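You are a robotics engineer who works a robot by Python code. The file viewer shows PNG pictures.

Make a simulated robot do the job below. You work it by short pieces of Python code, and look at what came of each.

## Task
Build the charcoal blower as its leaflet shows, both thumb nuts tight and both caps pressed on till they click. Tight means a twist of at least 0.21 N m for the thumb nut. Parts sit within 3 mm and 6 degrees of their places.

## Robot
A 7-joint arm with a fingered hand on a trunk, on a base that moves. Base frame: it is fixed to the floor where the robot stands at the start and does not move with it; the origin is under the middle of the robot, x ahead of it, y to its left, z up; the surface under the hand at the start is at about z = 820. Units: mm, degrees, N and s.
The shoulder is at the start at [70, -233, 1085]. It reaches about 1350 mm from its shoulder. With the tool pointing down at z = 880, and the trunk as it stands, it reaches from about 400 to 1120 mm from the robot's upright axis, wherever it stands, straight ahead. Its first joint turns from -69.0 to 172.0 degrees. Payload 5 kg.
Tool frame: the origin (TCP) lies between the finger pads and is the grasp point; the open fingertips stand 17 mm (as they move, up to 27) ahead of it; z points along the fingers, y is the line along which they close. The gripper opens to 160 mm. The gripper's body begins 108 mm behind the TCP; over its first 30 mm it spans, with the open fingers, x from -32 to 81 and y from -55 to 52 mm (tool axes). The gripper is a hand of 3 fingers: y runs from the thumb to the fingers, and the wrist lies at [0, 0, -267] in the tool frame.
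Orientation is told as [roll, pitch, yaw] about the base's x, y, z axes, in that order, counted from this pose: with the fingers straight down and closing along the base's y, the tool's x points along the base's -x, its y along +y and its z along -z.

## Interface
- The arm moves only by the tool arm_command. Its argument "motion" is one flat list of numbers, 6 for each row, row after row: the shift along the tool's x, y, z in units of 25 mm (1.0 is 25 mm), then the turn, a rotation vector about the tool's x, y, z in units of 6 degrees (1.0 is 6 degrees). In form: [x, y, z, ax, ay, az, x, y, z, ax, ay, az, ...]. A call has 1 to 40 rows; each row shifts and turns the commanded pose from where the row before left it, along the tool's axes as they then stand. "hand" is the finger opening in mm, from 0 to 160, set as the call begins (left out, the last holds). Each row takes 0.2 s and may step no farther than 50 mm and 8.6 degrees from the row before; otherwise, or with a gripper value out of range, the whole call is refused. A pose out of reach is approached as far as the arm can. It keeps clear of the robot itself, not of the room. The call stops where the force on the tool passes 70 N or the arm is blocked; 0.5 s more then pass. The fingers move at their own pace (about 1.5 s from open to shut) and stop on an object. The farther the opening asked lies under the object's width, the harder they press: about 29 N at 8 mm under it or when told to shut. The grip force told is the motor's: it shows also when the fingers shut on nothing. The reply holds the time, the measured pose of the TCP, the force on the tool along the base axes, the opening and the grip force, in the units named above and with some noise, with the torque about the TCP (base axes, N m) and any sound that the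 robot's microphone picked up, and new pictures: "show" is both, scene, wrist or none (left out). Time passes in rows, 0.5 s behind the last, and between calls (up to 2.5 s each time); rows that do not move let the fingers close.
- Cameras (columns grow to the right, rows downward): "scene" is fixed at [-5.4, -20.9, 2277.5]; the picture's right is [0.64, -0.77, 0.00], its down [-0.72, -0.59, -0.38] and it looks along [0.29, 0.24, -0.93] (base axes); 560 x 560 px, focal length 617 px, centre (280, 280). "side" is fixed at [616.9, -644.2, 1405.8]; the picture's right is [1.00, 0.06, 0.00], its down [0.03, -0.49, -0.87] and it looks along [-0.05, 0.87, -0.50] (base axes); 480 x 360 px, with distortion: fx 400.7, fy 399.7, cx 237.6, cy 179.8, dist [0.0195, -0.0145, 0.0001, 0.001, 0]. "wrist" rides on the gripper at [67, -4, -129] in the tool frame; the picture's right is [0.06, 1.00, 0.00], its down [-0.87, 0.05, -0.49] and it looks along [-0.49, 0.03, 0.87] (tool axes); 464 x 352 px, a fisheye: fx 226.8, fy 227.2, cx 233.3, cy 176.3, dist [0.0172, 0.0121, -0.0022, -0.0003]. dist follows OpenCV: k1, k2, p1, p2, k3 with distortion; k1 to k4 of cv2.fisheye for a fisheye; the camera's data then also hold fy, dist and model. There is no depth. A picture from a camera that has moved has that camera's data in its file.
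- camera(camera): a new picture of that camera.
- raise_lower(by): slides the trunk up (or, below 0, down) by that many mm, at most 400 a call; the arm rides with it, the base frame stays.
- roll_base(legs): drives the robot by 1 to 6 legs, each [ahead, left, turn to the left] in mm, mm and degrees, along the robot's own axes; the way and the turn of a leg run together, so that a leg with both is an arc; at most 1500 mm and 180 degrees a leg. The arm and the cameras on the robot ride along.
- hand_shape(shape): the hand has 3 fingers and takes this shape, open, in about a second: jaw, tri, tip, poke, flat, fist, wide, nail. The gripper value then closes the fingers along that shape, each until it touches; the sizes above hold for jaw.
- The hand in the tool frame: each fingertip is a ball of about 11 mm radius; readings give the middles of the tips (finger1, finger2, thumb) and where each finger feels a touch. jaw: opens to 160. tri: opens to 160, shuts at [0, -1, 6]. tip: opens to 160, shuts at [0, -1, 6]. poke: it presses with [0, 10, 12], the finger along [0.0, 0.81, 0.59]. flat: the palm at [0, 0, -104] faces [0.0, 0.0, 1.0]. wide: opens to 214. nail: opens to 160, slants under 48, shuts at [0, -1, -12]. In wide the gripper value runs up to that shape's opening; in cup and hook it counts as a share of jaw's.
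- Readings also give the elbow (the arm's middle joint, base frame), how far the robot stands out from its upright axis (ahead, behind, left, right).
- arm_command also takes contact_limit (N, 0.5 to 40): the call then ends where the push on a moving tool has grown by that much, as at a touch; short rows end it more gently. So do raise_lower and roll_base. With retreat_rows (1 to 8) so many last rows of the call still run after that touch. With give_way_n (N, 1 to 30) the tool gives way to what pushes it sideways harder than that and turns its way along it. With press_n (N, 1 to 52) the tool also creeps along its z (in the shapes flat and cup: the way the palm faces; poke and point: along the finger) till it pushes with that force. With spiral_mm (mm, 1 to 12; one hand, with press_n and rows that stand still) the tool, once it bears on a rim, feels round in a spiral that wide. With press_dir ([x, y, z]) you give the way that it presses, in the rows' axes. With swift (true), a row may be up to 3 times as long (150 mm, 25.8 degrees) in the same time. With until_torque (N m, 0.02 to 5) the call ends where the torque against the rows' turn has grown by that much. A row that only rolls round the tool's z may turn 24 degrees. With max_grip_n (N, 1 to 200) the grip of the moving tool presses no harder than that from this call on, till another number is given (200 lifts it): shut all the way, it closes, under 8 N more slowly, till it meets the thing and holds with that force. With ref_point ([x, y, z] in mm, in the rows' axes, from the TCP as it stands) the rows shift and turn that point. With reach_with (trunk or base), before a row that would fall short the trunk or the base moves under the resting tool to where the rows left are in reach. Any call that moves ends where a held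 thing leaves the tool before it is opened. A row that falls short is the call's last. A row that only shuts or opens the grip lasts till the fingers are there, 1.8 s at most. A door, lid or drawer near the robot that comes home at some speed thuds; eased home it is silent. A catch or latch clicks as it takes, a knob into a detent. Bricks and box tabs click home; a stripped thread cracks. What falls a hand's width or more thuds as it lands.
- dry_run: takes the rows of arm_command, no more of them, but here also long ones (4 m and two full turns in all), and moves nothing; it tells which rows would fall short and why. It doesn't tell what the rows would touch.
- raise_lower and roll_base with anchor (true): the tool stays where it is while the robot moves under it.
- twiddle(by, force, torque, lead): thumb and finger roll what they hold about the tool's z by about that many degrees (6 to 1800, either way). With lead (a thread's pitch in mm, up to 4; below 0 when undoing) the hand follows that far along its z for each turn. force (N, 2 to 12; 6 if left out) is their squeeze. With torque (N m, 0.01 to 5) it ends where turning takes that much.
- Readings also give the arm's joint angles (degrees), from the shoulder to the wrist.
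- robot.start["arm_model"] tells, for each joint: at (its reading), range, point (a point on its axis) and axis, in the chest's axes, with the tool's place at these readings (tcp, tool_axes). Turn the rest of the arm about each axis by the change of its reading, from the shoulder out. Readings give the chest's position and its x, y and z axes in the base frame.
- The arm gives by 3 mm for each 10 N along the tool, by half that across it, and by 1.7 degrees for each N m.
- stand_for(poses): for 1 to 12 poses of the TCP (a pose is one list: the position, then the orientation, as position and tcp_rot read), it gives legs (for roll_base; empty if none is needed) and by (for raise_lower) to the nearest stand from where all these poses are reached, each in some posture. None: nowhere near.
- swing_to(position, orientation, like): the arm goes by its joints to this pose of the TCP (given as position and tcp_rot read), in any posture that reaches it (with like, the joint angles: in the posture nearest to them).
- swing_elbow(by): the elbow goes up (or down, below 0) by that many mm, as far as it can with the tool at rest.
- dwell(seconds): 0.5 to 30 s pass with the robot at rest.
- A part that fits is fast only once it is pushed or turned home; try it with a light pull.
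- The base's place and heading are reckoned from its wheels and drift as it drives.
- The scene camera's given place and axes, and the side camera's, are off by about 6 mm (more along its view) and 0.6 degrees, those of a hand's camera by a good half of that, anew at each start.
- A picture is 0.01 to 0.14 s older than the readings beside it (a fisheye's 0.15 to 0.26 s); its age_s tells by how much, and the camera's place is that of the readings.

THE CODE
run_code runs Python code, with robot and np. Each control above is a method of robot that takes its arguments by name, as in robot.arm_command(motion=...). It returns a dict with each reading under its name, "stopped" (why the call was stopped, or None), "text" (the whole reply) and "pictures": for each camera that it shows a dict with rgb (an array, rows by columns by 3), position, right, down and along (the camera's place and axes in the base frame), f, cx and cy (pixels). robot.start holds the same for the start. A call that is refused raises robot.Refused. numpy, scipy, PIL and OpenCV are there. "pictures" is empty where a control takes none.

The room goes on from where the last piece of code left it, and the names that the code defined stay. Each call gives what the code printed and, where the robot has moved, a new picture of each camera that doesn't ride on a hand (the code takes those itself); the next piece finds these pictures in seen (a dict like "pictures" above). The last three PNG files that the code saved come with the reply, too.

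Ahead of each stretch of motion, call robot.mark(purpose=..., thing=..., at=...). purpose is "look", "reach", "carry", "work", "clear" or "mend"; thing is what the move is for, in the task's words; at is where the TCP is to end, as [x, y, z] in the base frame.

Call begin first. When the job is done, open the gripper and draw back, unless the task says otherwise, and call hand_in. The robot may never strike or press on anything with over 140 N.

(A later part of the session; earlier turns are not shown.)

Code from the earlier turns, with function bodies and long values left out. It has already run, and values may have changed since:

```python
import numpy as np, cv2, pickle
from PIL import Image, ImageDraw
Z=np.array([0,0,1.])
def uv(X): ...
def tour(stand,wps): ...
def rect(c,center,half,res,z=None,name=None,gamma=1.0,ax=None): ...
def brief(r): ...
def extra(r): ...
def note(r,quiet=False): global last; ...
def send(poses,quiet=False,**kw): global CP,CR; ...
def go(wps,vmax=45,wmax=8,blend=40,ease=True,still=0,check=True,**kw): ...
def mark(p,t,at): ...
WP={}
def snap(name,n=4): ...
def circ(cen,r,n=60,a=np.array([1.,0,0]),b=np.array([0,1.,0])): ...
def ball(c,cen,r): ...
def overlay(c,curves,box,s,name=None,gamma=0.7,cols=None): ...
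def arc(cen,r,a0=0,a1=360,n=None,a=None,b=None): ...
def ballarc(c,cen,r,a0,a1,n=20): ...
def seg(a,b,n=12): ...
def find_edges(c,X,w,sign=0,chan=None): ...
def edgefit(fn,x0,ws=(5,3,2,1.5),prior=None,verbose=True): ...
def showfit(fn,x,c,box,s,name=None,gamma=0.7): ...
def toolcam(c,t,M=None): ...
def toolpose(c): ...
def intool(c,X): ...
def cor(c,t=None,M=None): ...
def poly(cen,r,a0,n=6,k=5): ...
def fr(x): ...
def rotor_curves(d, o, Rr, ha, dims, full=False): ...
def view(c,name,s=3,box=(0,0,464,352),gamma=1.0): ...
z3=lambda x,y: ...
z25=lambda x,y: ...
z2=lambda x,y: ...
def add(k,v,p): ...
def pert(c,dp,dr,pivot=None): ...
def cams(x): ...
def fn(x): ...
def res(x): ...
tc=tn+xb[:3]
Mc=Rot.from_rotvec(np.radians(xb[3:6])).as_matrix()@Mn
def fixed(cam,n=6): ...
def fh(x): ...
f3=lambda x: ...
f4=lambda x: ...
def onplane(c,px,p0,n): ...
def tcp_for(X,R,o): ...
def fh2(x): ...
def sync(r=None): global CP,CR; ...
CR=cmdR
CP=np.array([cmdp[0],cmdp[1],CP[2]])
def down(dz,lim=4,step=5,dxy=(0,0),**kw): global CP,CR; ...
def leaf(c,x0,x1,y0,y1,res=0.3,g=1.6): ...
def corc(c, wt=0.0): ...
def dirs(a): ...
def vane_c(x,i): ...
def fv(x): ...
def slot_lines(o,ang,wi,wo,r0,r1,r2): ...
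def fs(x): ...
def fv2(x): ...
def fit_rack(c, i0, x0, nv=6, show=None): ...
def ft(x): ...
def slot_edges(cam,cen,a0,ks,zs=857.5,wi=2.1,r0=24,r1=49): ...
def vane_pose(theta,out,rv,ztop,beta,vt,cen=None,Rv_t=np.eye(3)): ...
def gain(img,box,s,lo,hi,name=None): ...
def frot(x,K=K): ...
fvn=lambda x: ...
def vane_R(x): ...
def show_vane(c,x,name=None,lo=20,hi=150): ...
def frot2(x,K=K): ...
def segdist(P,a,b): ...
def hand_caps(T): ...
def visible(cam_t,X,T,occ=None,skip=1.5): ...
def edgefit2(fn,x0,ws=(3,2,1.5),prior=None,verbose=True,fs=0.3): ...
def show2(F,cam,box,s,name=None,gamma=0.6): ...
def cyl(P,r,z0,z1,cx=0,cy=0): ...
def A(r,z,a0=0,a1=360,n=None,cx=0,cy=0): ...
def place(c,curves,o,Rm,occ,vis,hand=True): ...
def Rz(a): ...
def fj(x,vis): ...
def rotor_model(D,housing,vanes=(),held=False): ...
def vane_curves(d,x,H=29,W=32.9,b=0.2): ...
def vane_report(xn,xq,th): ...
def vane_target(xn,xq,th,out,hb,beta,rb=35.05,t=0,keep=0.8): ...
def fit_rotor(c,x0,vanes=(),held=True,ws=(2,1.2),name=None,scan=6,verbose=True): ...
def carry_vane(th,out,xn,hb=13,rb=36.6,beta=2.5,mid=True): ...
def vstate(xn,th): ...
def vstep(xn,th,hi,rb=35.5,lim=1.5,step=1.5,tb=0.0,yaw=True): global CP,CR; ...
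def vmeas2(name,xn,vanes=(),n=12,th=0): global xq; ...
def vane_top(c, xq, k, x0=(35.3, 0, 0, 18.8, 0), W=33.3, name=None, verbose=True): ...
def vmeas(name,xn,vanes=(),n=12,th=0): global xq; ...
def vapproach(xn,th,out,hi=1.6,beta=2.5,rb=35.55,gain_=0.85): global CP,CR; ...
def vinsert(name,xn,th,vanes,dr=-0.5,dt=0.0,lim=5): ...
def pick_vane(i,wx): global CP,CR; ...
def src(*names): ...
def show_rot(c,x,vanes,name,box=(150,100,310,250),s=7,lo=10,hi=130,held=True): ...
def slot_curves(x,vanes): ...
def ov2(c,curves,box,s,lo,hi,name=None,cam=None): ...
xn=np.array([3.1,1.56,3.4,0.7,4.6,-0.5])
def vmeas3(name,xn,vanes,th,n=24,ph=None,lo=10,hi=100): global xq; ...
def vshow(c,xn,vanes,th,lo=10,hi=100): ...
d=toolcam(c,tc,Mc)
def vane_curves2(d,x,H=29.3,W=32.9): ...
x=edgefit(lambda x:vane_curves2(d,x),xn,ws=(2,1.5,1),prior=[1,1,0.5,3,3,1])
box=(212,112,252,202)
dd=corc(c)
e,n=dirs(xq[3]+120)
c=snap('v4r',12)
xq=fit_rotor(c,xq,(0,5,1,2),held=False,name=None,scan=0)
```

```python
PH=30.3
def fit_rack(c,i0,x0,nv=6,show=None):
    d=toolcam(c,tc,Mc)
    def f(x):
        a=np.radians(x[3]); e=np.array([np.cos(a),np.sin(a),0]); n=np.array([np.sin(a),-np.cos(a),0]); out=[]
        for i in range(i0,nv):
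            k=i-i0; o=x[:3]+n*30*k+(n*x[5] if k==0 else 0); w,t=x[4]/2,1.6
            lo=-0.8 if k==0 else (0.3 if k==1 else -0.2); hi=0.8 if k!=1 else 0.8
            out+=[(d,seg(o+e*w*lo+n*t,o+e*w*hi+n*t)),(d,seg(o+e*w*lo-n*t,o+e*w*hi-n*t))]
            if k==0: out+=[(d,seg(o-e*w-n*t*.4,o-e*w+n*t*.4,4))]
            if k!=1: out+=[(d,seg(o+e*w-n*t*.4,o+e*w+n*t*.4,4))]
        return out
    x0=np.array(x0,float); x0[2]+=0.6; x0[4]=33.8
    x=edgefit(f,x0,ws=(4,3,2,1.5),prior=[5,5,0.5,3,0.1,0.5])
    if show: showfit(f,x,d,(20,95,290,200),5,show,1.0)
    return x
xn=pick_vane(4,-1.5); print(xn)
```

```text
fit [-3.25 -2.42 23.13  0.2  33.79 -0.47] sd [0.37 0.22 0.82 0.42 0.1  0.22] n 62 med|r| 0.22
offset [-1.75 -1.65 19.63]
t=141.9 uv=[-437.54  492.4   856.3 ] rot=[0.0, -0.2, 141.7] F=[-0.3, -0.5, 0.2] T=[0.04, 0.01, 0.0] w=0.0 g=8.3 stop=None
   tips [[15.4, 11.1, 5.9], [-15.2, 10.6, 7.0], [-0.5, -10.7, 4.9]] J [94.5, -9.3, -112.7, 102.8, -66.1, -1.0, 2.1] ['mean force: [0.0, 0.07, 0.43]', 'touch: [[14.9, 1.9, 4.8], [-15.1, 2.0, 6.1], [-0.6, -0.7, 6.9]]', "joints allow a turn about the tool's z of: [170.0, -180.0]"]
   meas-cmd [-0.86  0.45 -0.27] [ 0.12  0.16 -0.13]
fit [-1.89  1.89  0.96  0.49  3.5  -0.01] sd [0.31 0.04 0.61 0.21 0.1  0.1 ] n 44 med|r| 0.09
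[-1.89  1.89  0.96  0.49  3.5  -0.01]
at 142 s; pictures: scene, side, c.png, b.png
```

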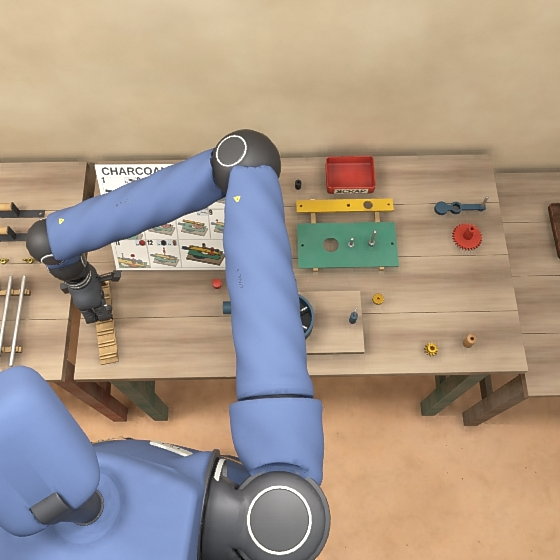

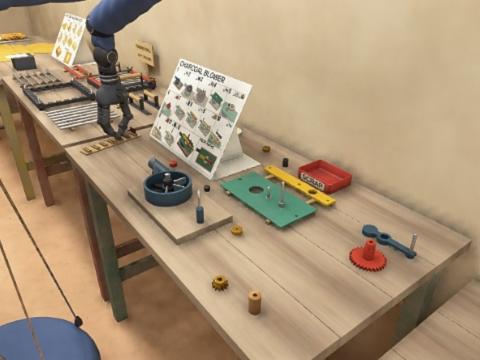

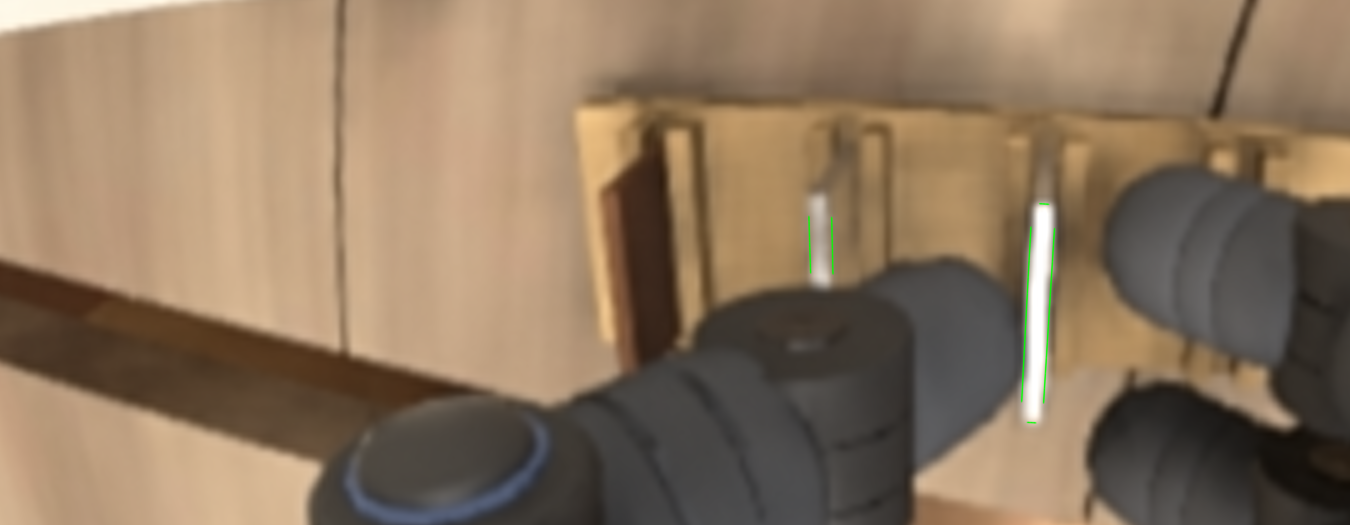

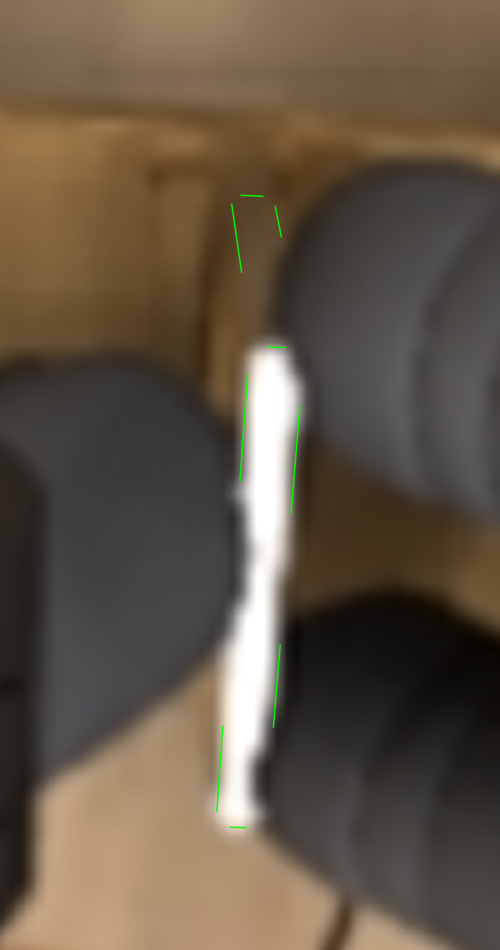

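```python
xn=np.array([-2.2,1.85,1.7,0.5,4.2,0.0])
xq=np.array([24.3,457.8,858.3,PH])
r=carry_vane(PH+180,False,xn,rb=36.3,beta=2.0)
c=vmeas3('v5a',xn,(0,5,1,2),180)
```

```text
t=146.4 uv=[ -4.9  442.42 901.8 ] rot=[3.2, -1.9, 160.1] F=[-0.2, -0.4, -0.5] T=[-0.02, 0.0, -0.02] w=0.0 g=7.7 stop=None
   tips [[15.4, 11.1, 5.9], [-15.2, 10.6, 7.0], [-0.5, -10.0, 5.5]] J [101.6, 37.2, -120.7, 131.7, -66.7, -4.7, -37.1] ['mean force: [0.07, -0.02, -0.16]', 'touch: [[14.3, 2.7, 5.3], [-15.0, 0.8, 5.6], [-0.1, -0.6, 5.8]]', "joints allow a turn about the tool's z of: [210.0, -130.0]"]
   meas-cmd [ 0.09 -0.04 -0.49] [ 0.1  -0.16 -0.13]
fit [ 23.79 456.76 858.43  28.02] sd [0.02 0.02 0.07 0.07] n 308 med|r| 0.13
 top+x r=17.86 t=0.50 h=41.8; top-x r=50.71 t=1.81 h=42.9; bot+x r=18.91 t=0.11 h=12.3; bot-x r=51.76 t=1.41 h=13.4;
 f1 R=18.8 h=37.6; nail1 R=11.8 h=25.7; f2 R=47.8 h=38.7; nail2 R=54.9 h=27.3;
at 146 s; pictures: scene, side, a.png, b.png
```

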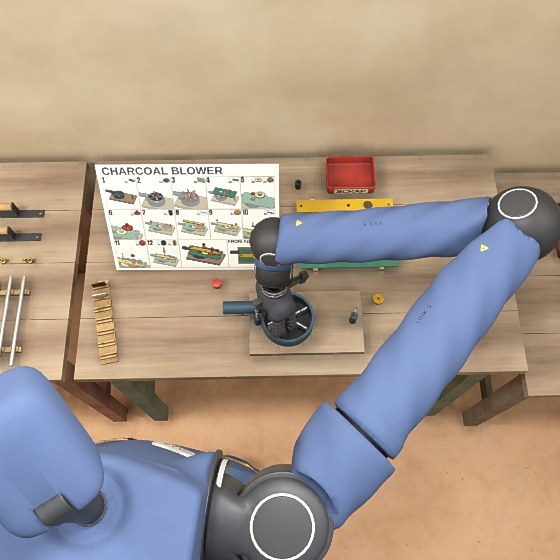

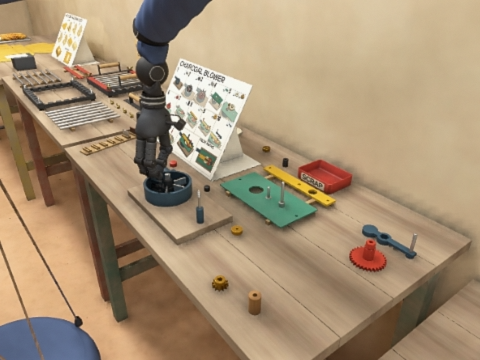

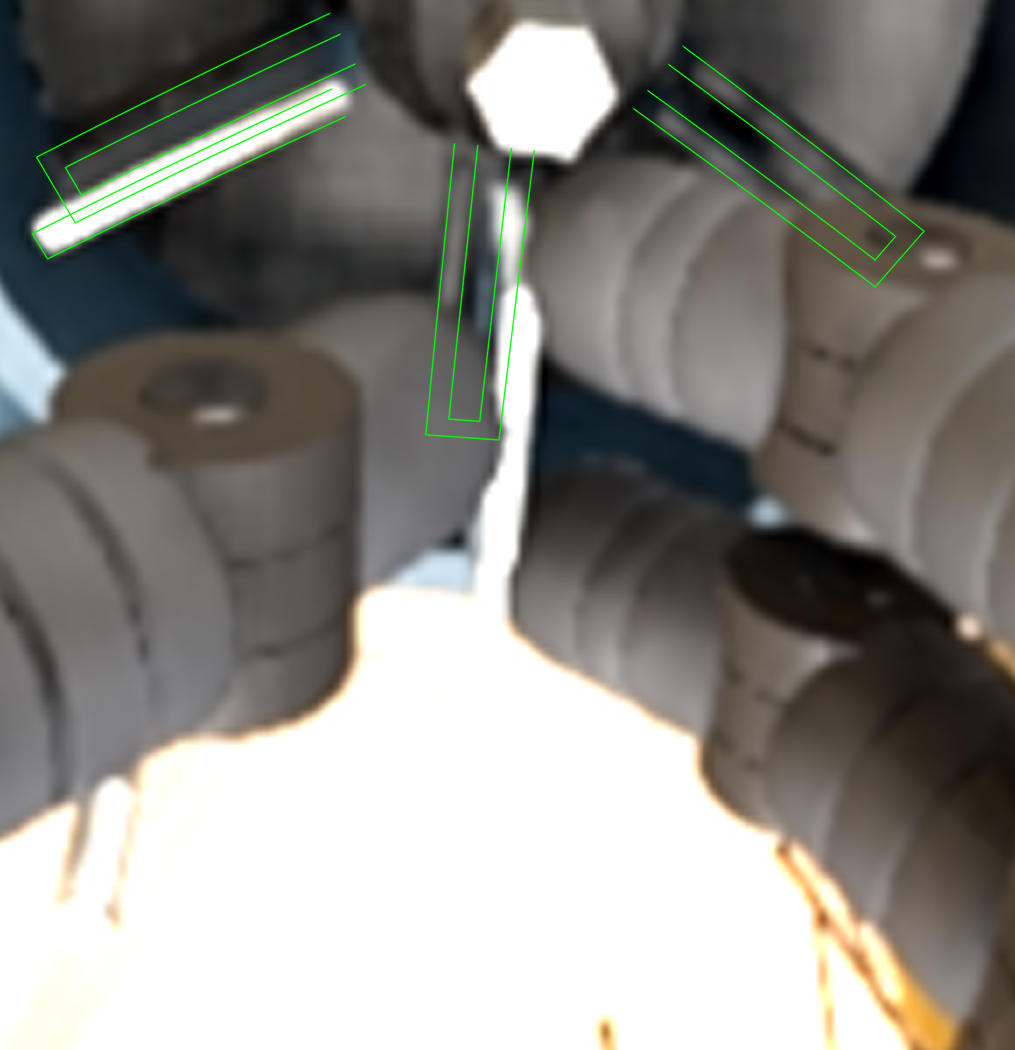

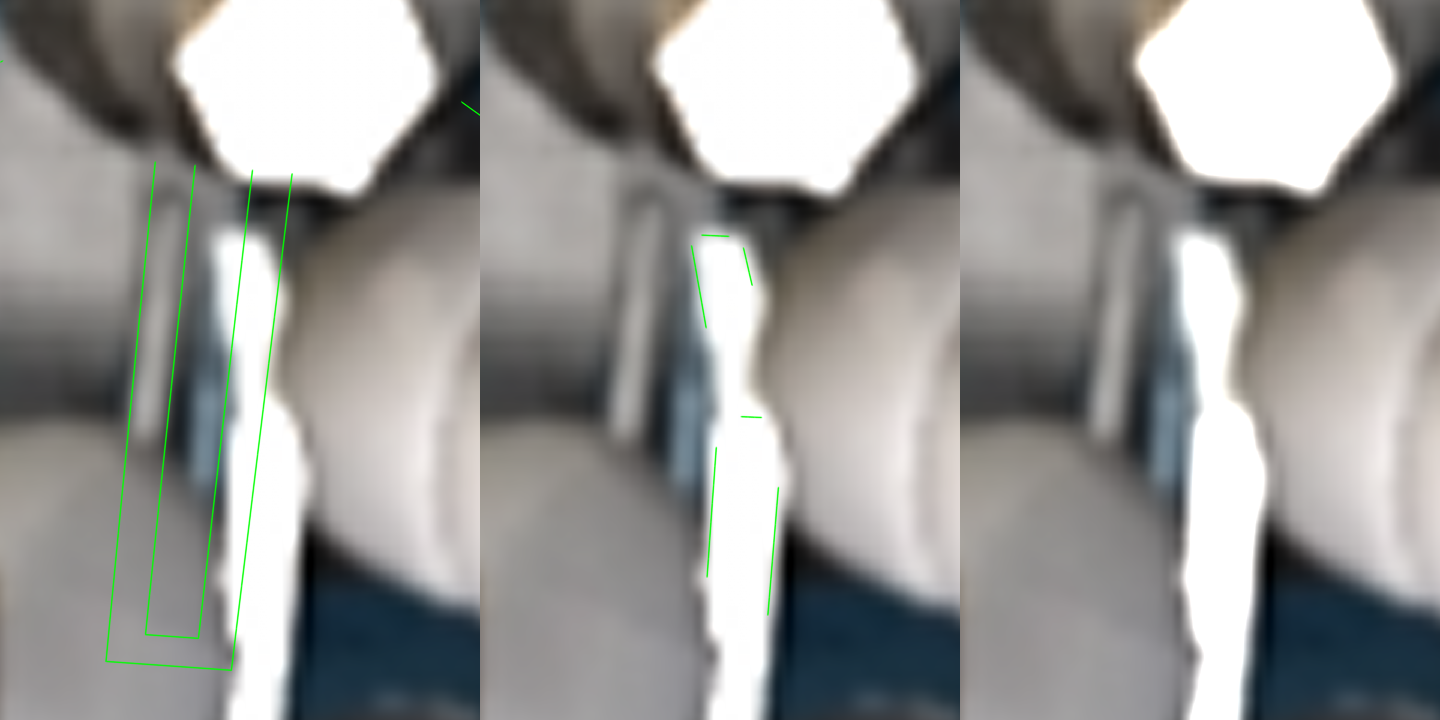

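```python
d=toolcam(c,tc,Mc)
def vane_curves3(d,x,H=29.3,W=32.9,b=0.2):
    e,n,dn=vane_R(x).T; o=np.array(x[:3]); w,t=W/2,1.5
    return [(d,seg(o+e*15-n*(t+b),o+e*8-n*(t+b),8)),(d,seg(o+e*9+n*(t+b),o+e*0+n*(t+b),8)),(d,seg(o-e*15.5-n*(t+b),o-e*9-n*(t+b),8)),(d,seg(o-e*9+n*t,o-e*3+n*t,6)),
         (d,seg(o+e*(w+b)+n*.3,o+e*(w+b)+n*1.0,4)),
         (d,seg(o+e*w+dn*H*.55-n*t,o+e*w+dn*H*.93-n*t,8)),(d,seg(o+e*w+dn*H*.7+n*t,o+e*w+dn*H*.93+n*t,4)),(d,seg(o+e*w+dn*H-n*.8,o+e*w+dn*H+n*.8,4))]
x=edgefit(lambda x:vane_curves3(d,x),xn,ws=(1.5,1),prior=[0.7,1,0.3,3,3,1])
box=(212,112,252,202); dd=corc(c)
Image.fromarray(np.hstack([ov2(c,[CP+k[1]@CR.T for k in vane_curves3(dd,x)],box,10,10,150),ov2(c,[CP+k[1]@CR.T for k in vane_curves3(dd,x)],box,10,10,255),gain(c['rgb'],box,10,10,255),gain(WP['p4b']['rgb'],box,10,10,255)])).save('b.png')
vane_report(x,xq,xq[3]+180); show_rot(c,xq,(0,5,1,2),'a.png',box=(140,40,330,200),s=6,hi=200)
```

```text
fit [-2.23  1.73  1.72  1.2   3.99  0.35] sd [0.14 0.04 0.3  0.22 0.26 0.28] n 56 med|r| 0.07
 top+x r=17.89 t=0.58 h=41.9; top-x r=50.76 t=1.49 h=42.8; bot+x r=18.74 t=0.29 h=12.4; bot-x r=51.61 t=1.20 h=13.3;
 f1 R=18.8 h=37.6; nail1 R=11.8 h=25.7; f2 R=47.8 h=38.7; nail2 R=54.9 h=27.3;
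at 146 s; pictures: b.png, a.png
```

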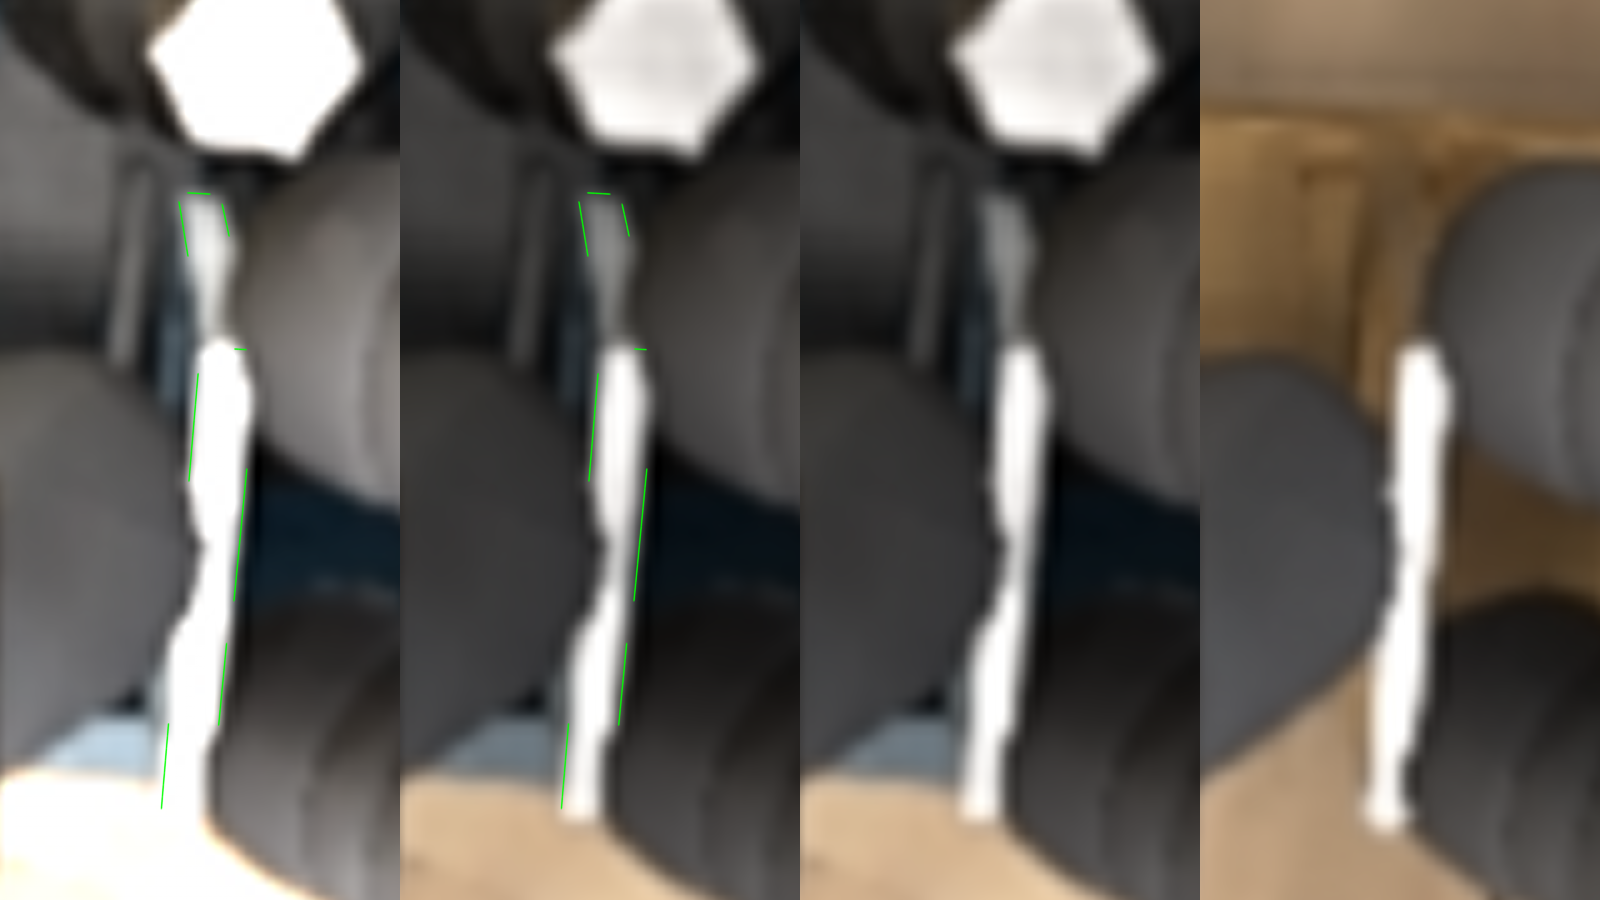

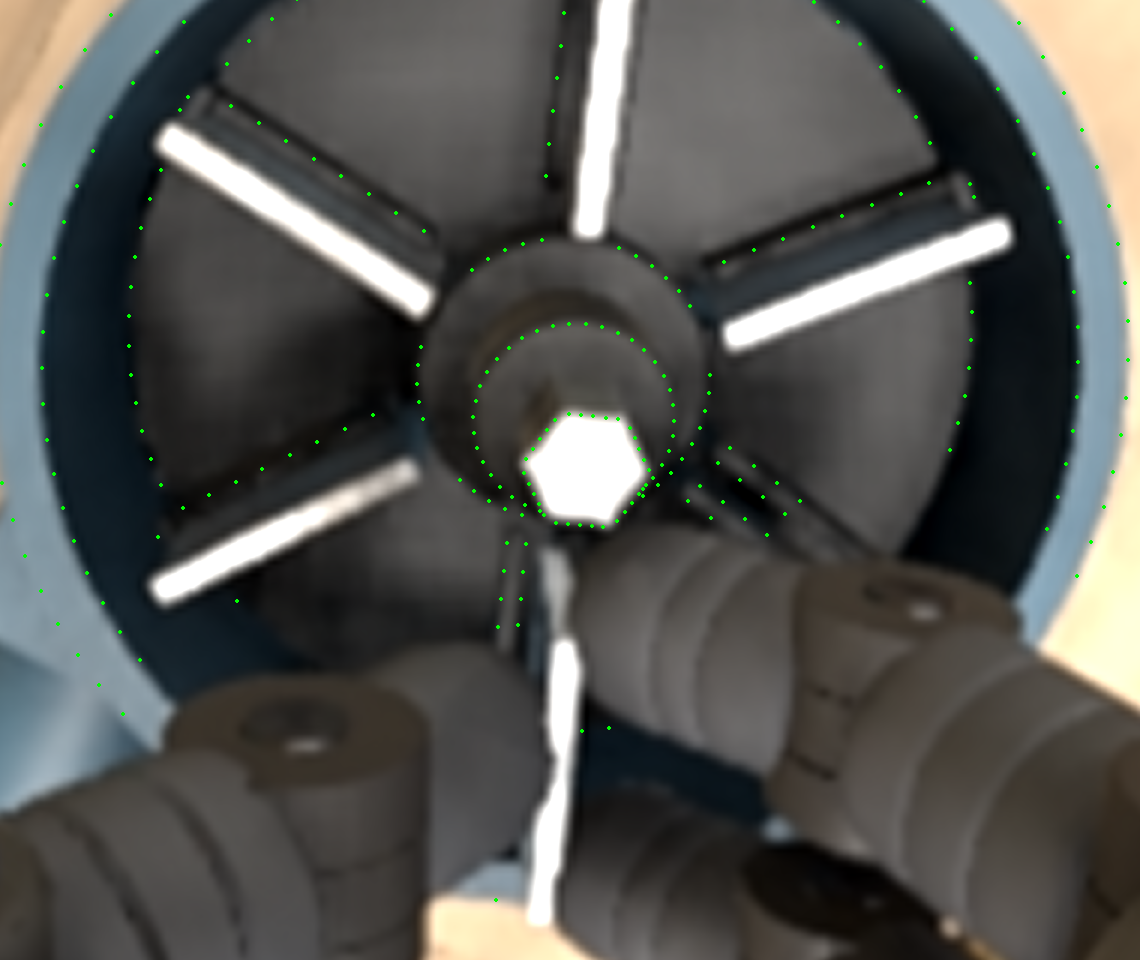

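```python
xn=x.copy(); xn[3]=1.0
r=vapproach(xn,180,False,hi=1.4,beta=2.0,rb=35.6)
c=vmeas3('v5b',xn,(0,5,1,2),180,hi=160)
```

```text
t=148.2 uv=[ -4.93 442.7  893.  ] rot=[3.2, -2.3, 158.5] F=[1.0, -0.2, -0.1] T=[0.02, 0.01, 0.02] w=0.0 g=6.5 stop=stopped in row 6: the force on the tool changed by as much as was asked; the commanded pose now lies on the row's line, as far along as the tool got
   tips [[15.4, 11.1, 5.9], [-14.5, 9.5, 6.0], [-0.1, -11.5, 5.4]] J [100.4, 37.4, -120.8, 131.1, -66.2, -5.6, -36.4] ['touch: [[15.0, 2.1, 5.2], [-15.1, 2.1, 5.6], [0.4, -1.3, 6.8]]', "joints allow a turn about the tool's z of: [210.0, -130.0]", "stopped in row 6: the force on the tool changed by as much as was asked; the commanded pose now lies on the row's line, as far along as the tool got"]
   meas-cmd [ 0.42 -0.06  1.59] [-0.07 -0.05  0.05]
fit [ 24.96 456.47 858.43  27.84] sd [0.02 0.02 0.06 0.08] n 300 med|r| 0.18
 top+x r=19.02 t=-0.22 h=32.1; top-x r=51.90 t=-0.12 h=33.2; bot+x r=20.06 t=-0.63 h=2.6; bot-x r=52.94 t=-0.53 h=3.7;
 f1 R=19.7 h=27.8; nail1 R=12.8 h=15.9; f2 R=48.9 h=29.0; nail2 R=56.1 h=17.7;
at 148 s; pictures: scene, side, a.png, b.png
```

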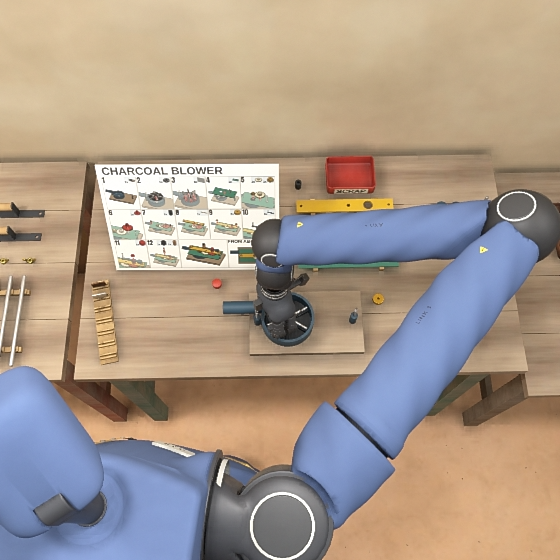

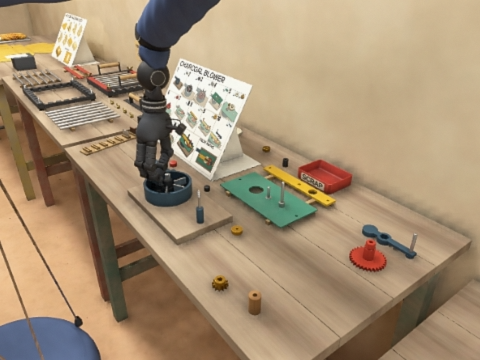

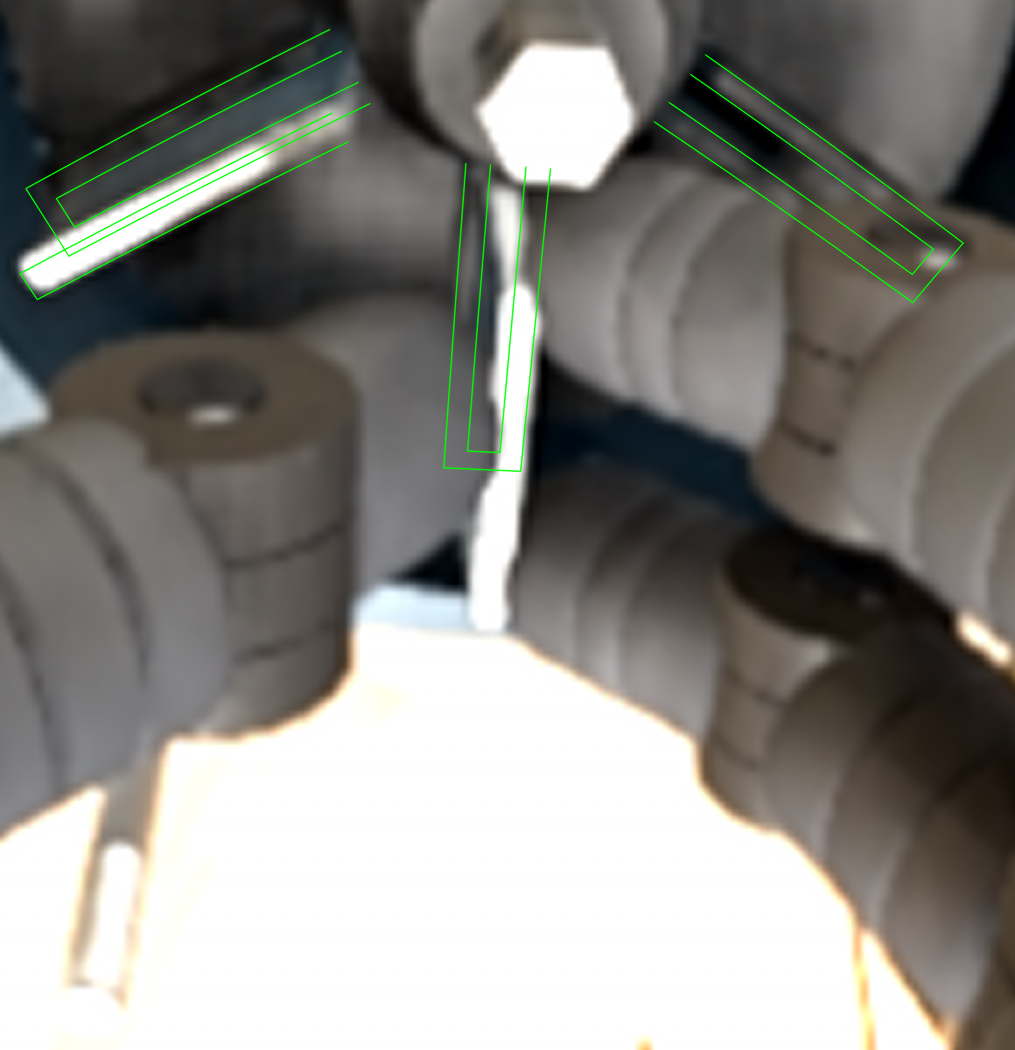

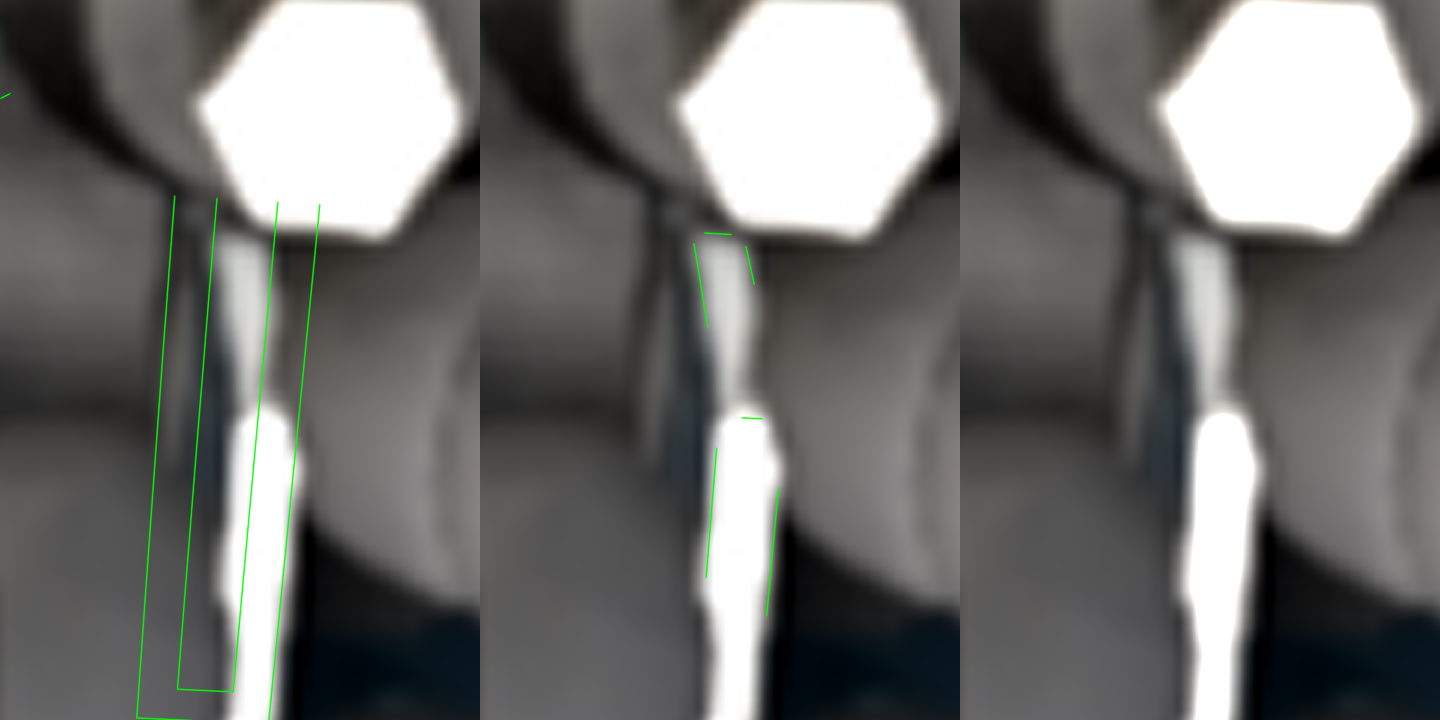

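```python
d=toolcam(c,tc,Mc)
x=edgefit(lambda x:vane_curves3(d,x)[:-1],xn,ws=(1.5,1),prior=[0.2,1,0.1,3,3,0.1]); vane_report(x,xq,xq[3]+180)
xn=x.copy()
r=vstep(xn,180,0.7,rb=35.45,tb=-0.05,yaw=False,lim=3)
c=vmeas3('v5c',xn,(0,5,1,2),180,hi=160)
```

```text
fit [-2.24  1.49  1.71  2.04  4.45  0.35] sd [0.1  0.04 0.1  0.28 0.28 0.1 ] n 52 med|r| 0.10
 top+x r=19.04 t=-0.16 h=32.1; top-x r=51.91 t=-0.67 h=33.2; bot+x r=20.05 t=-0.81 h=2.6; bot-x r=52.93 t=-1.31 h=3.7;
 f1 R=19.7 h=27.8; nail1 R=12.8 h=15.9; f2 R=48.9 h=29.0; nail2 R=56.1 h=17.7;
step dr -1.04 dt 1.01 dyaw 0.00 dz 1.9
t=149.3 uv=[ -4.28 441.91 890.8 ] rot=[3.2, -2.3, 158.5] F=[0.0, 0.1, -0.2] T=[-0.05, 0.01, -0.01] w=0.0 g=7.9 stop=None
   tips [[15.4, 11.1, 5.9], [-15.4, 9.5, 7.5], [-0.1, -11.5, 5.4]] J [100.3, 37.5, -120.9, 131.0, -66.1, -5.7, -36.6] ['touch: [[15.5, 1.8, 4.5], [-16.1, 2.1, 5.8], [-0.2, -0.7, 5.3]]', "joints allow a turn about the tool's z of: [210.0, -130.0]"]
   meas-cmd [-0.32 -0.45  0.08] [-0.07 -0.05  0.05]
fit [ 25.19 456.38 857.97  27.79] sd [0.02 0.02 0.06 0.08] n 297 med|r| 0.19
 top+x r=18.16 t=0.68 h=30.6; top-x r=51.04 t=0.20 h=31.8; bot+x r=19.17 t=0.04 h=1.2; bot-x r=52.05 t=-0.44 h=2.3;
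 f1 R=19.3 h=26.4; nail1 R=12.4 h=14.4; f2 R=48.2 h=27.6; nail2 R=55.3 h=16.3;
at 149 s; pictures: scene, side, a.png, b.png
```

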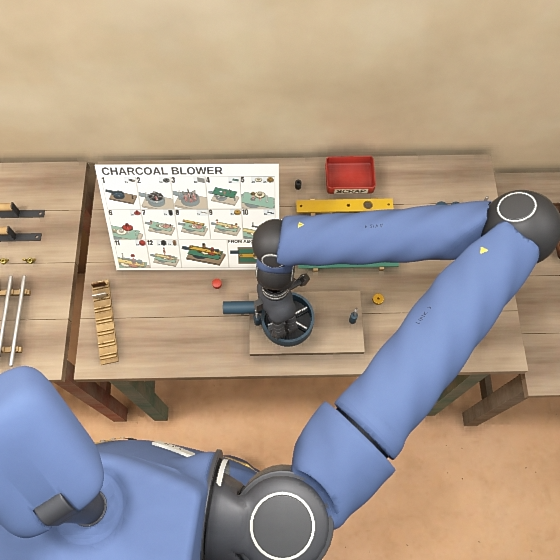

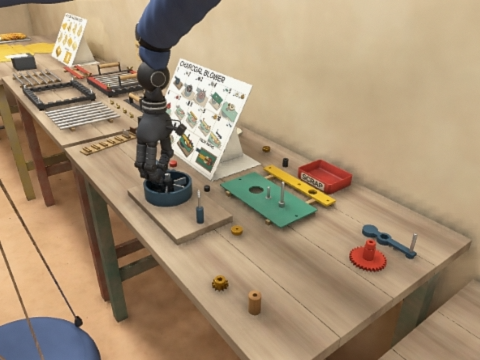

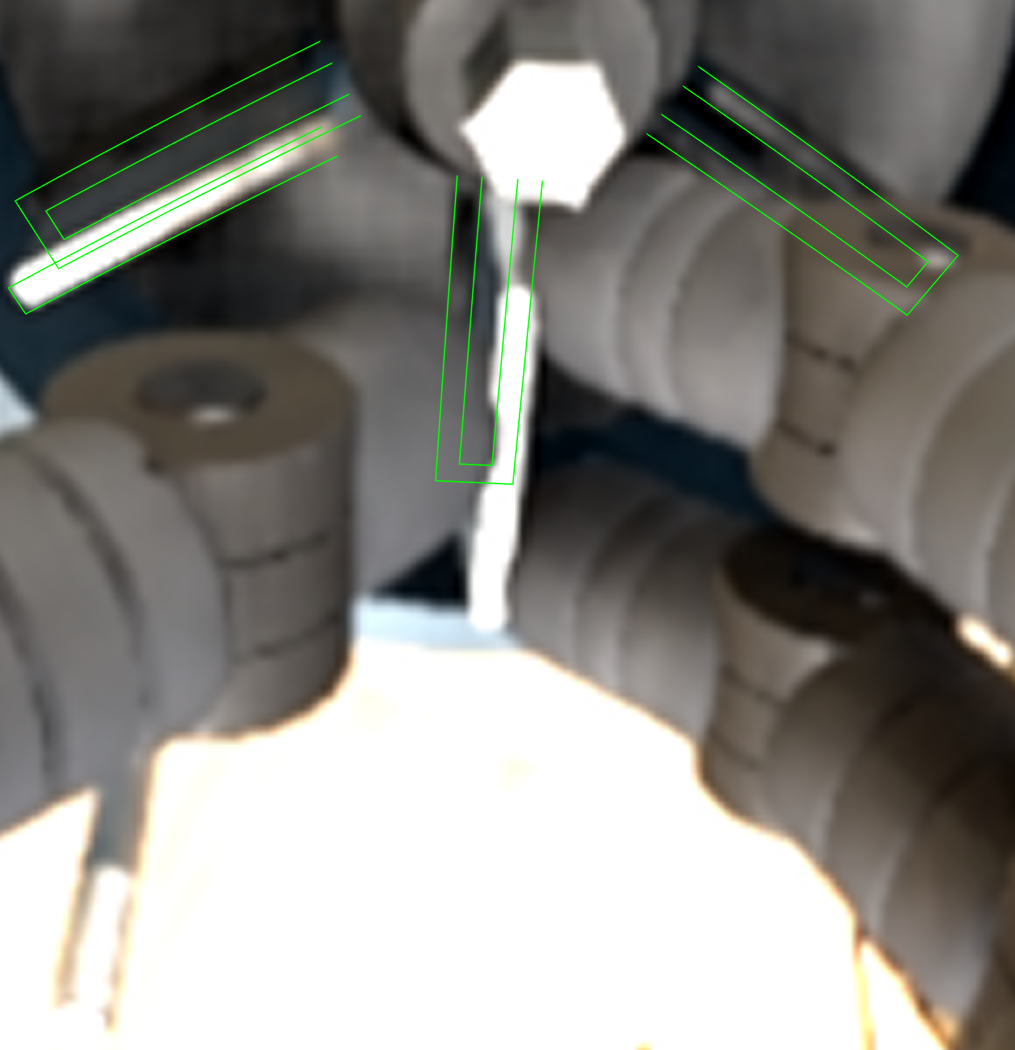

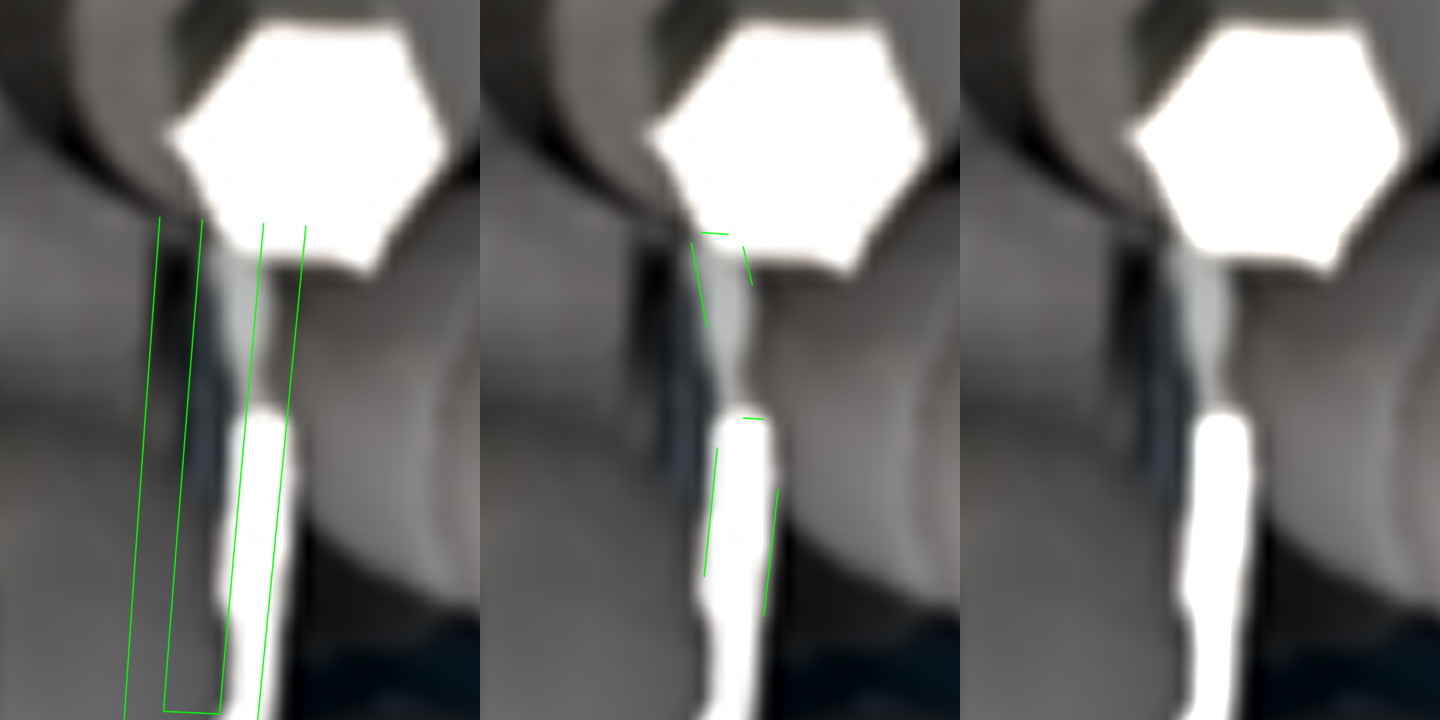

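```python
e,n=dirs(xq[3]+180)
r=down(6.0,lim=5,step=1.5,dxy=tuple(uv(0.1*n-0.3*e)[:2]))
c=vmeas3('v5d',xn,(0,5,1,2),180,n=12,hi=160)
```

```text
t=150.8 uv=[ -5.2  441.89 887.8 ] rot=[3.2, -2.3, 158.5] F=[0.4, 0.5, 1.1] T=[-0.01, 0.04, -0.01] w=0.0 g=7.6 stop=stopped in row 4: the force on the tool changed by as much as was asked; the commanded pose now lies on the row's line, as far along as the tool got
   tips [[15.4, 11.1, 5.9], [-14.8, 8.8, 6.1], [-0.1, -11.5, 5.4]] J [100.0, 37.6, -120.9, 130.8, -66.1, -5.9, -36.8] ['touch: [[16.2, 2.3, 6.0], [-16.5, 3.5, 7.5], [-0.4, -1.4, 6.0]]', "joints allow a turn about the tool's z of: [210.0, -130.0]", "stopped in row 4: the force on the tool changed by as much as was asked; the commanded pose now lies on the row's line, as far along as the tool got"]
   meas-cmd [-1.55 -0.52  3.08] [-0.07 -0.05  0.05]
fit [ 24.83 455.97 858.42  27.51] sd [0.03 0.02 0.06 0.07] n 280 med|r| 0.16
 top+x r=17.34 t=0.67 h=27.1; top-x r=50.22 t=0.35 h=28.3; bot+x r=18.36 t=0.03 h=-2.3; bot-x r=51.24 t=-0.28 h=-1.2;
 f1 R=18.5 h=22.9; nail1 R=11.6 h=10.9; f2 R=47.4 h=24.1; nail2 R=54.5 h=12.7;
at 151 s; pictures: scene, side, a.png, b.png
```

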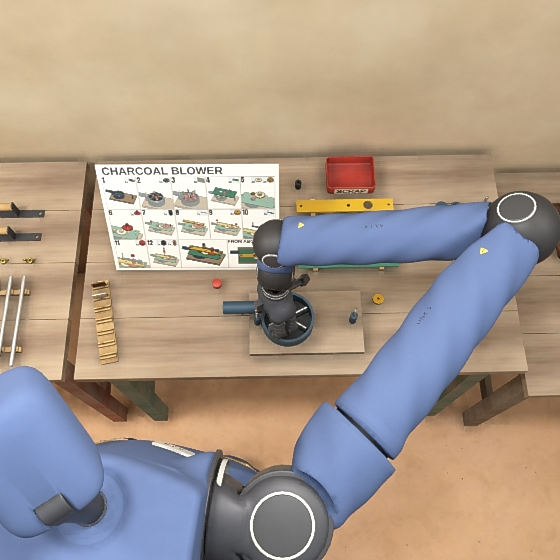

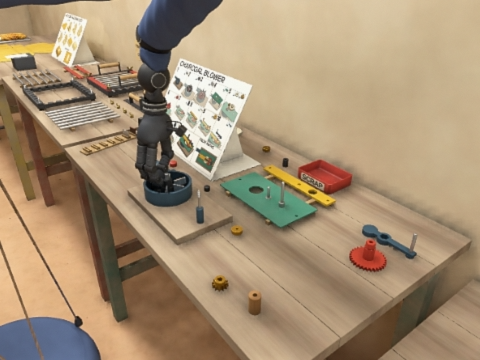

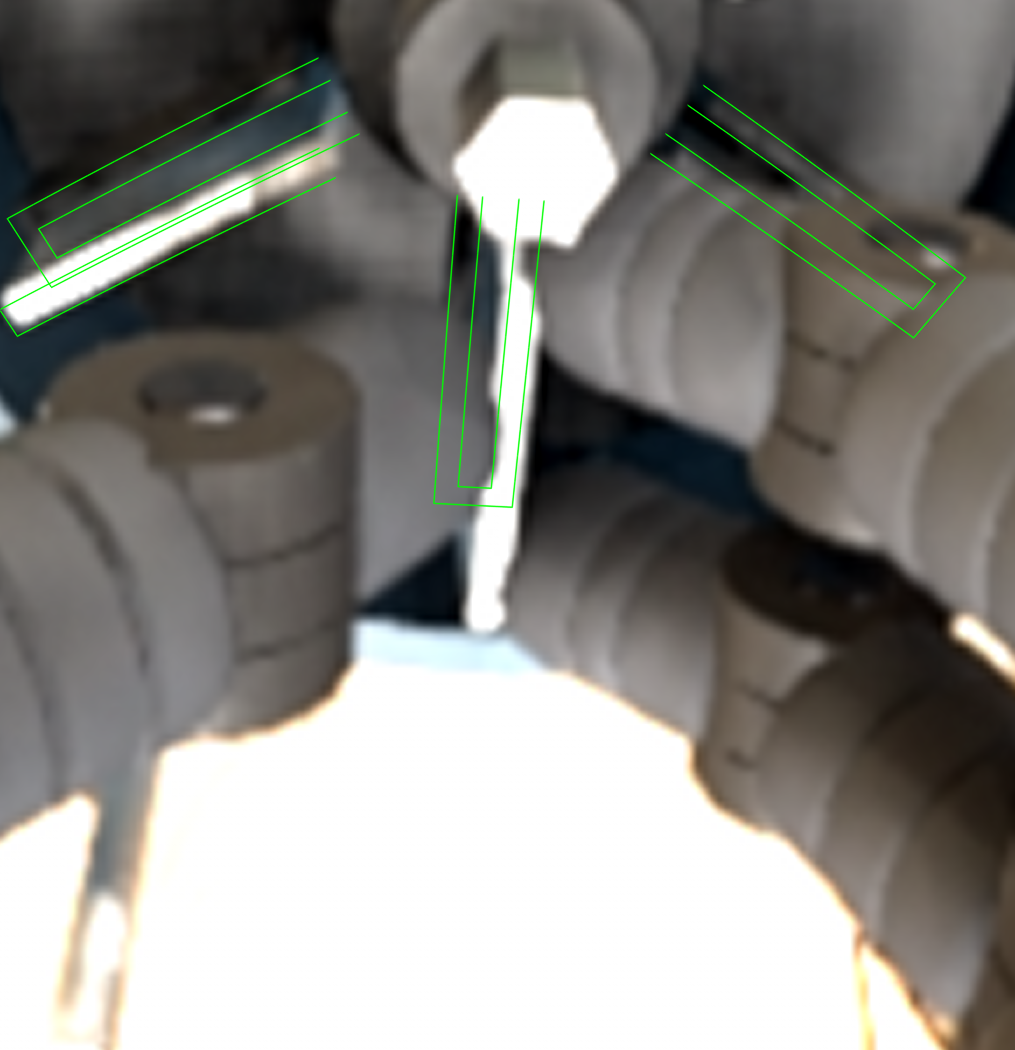

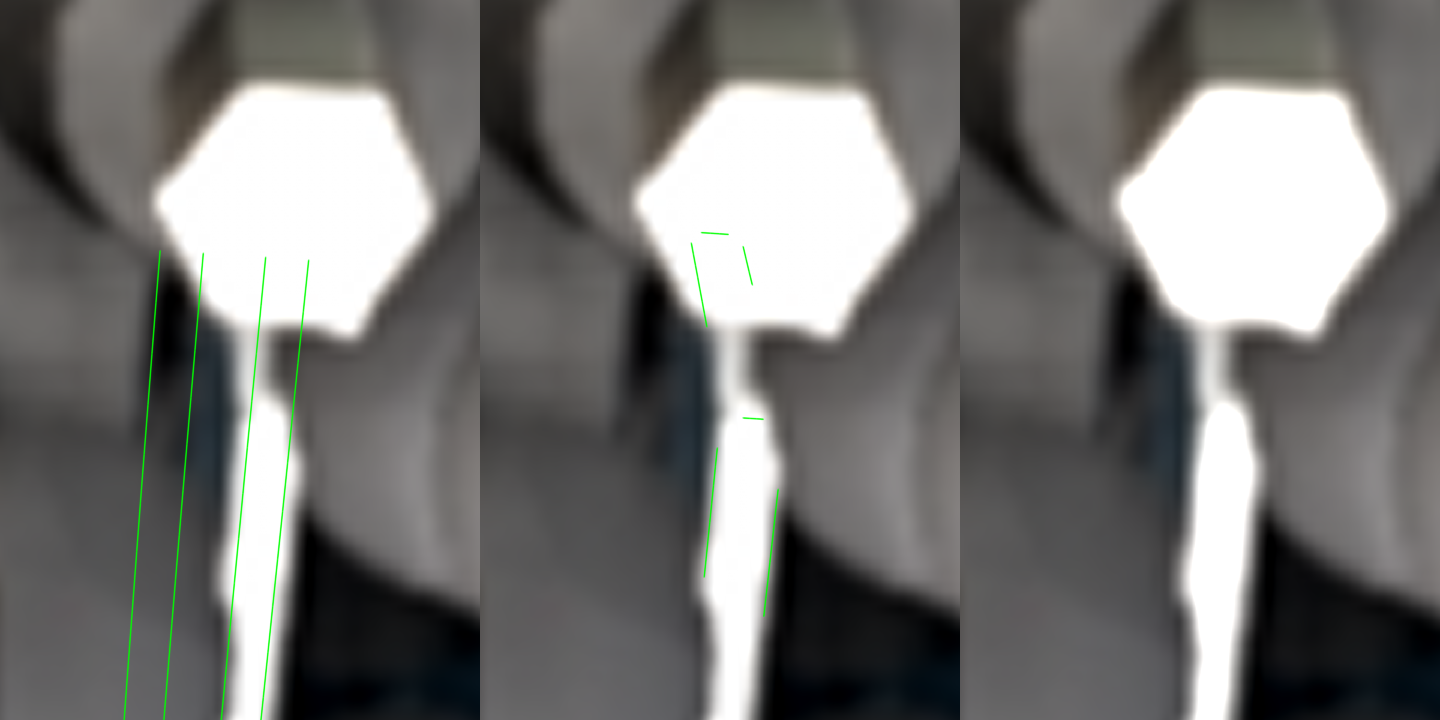

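```python
mark('clear','vane',CP+Z*80)
r=send([(CP,CR)],hand=5)
c=snap('v5r',12); gain(c['rgb'],(150,50,320,220),6,10,220,'c.png')
xq=fit_rotor(c,xq,(0,5,1,2,3),held=False,name=None,scan=0)
print(vane_top(c,xq,3)); ov2(c,slot_curves(xq,(0,5,1,2,3)),(150,50,320,220),6,10,220,'a.png');
```

```text
t=152.1 uv=[ -5.35 441.88 887.5 ] rot=[3.2, -2.2, 158.5] F=[4.7, 0.2, -0.2] T=[0.02, -0.03, 0.03] w=3.0 g=0.0 stop=None
   tips [[15.2, 13.2, 6.8], [-15.6, 10.7, 6.0], [-0.3, -13.8, 4.7]] J [99.9, 37.5, -120.9, 130.8, -66.1, -6.1, -36.7] ['mean force: [2.16, 0.3, 0.59]', 'touch: [-, [-24.0, 13.1, 8.9], -]', "joints allow a turn about the tool's z of: [210.0, -130.0]"]
   meas-cmd [-1.69 -0.53 -0.16] [-0.11 -0.14  0.05]
fit [ 25.   456.11 858.32  27.63] sd [0.02 0.02 0.06 0.08] n 302 med|r| 0.18
fit [30.81 -0.7  -0.31 26.22 -0.05] sd [0.36 0.08 0.34 0.7  0.31] n 35 med|r| 0.10
[30.81 -0.7  -0.31 26.22 -0.05]
at 152 s; pictures: scene, side, c.png, a.png
```

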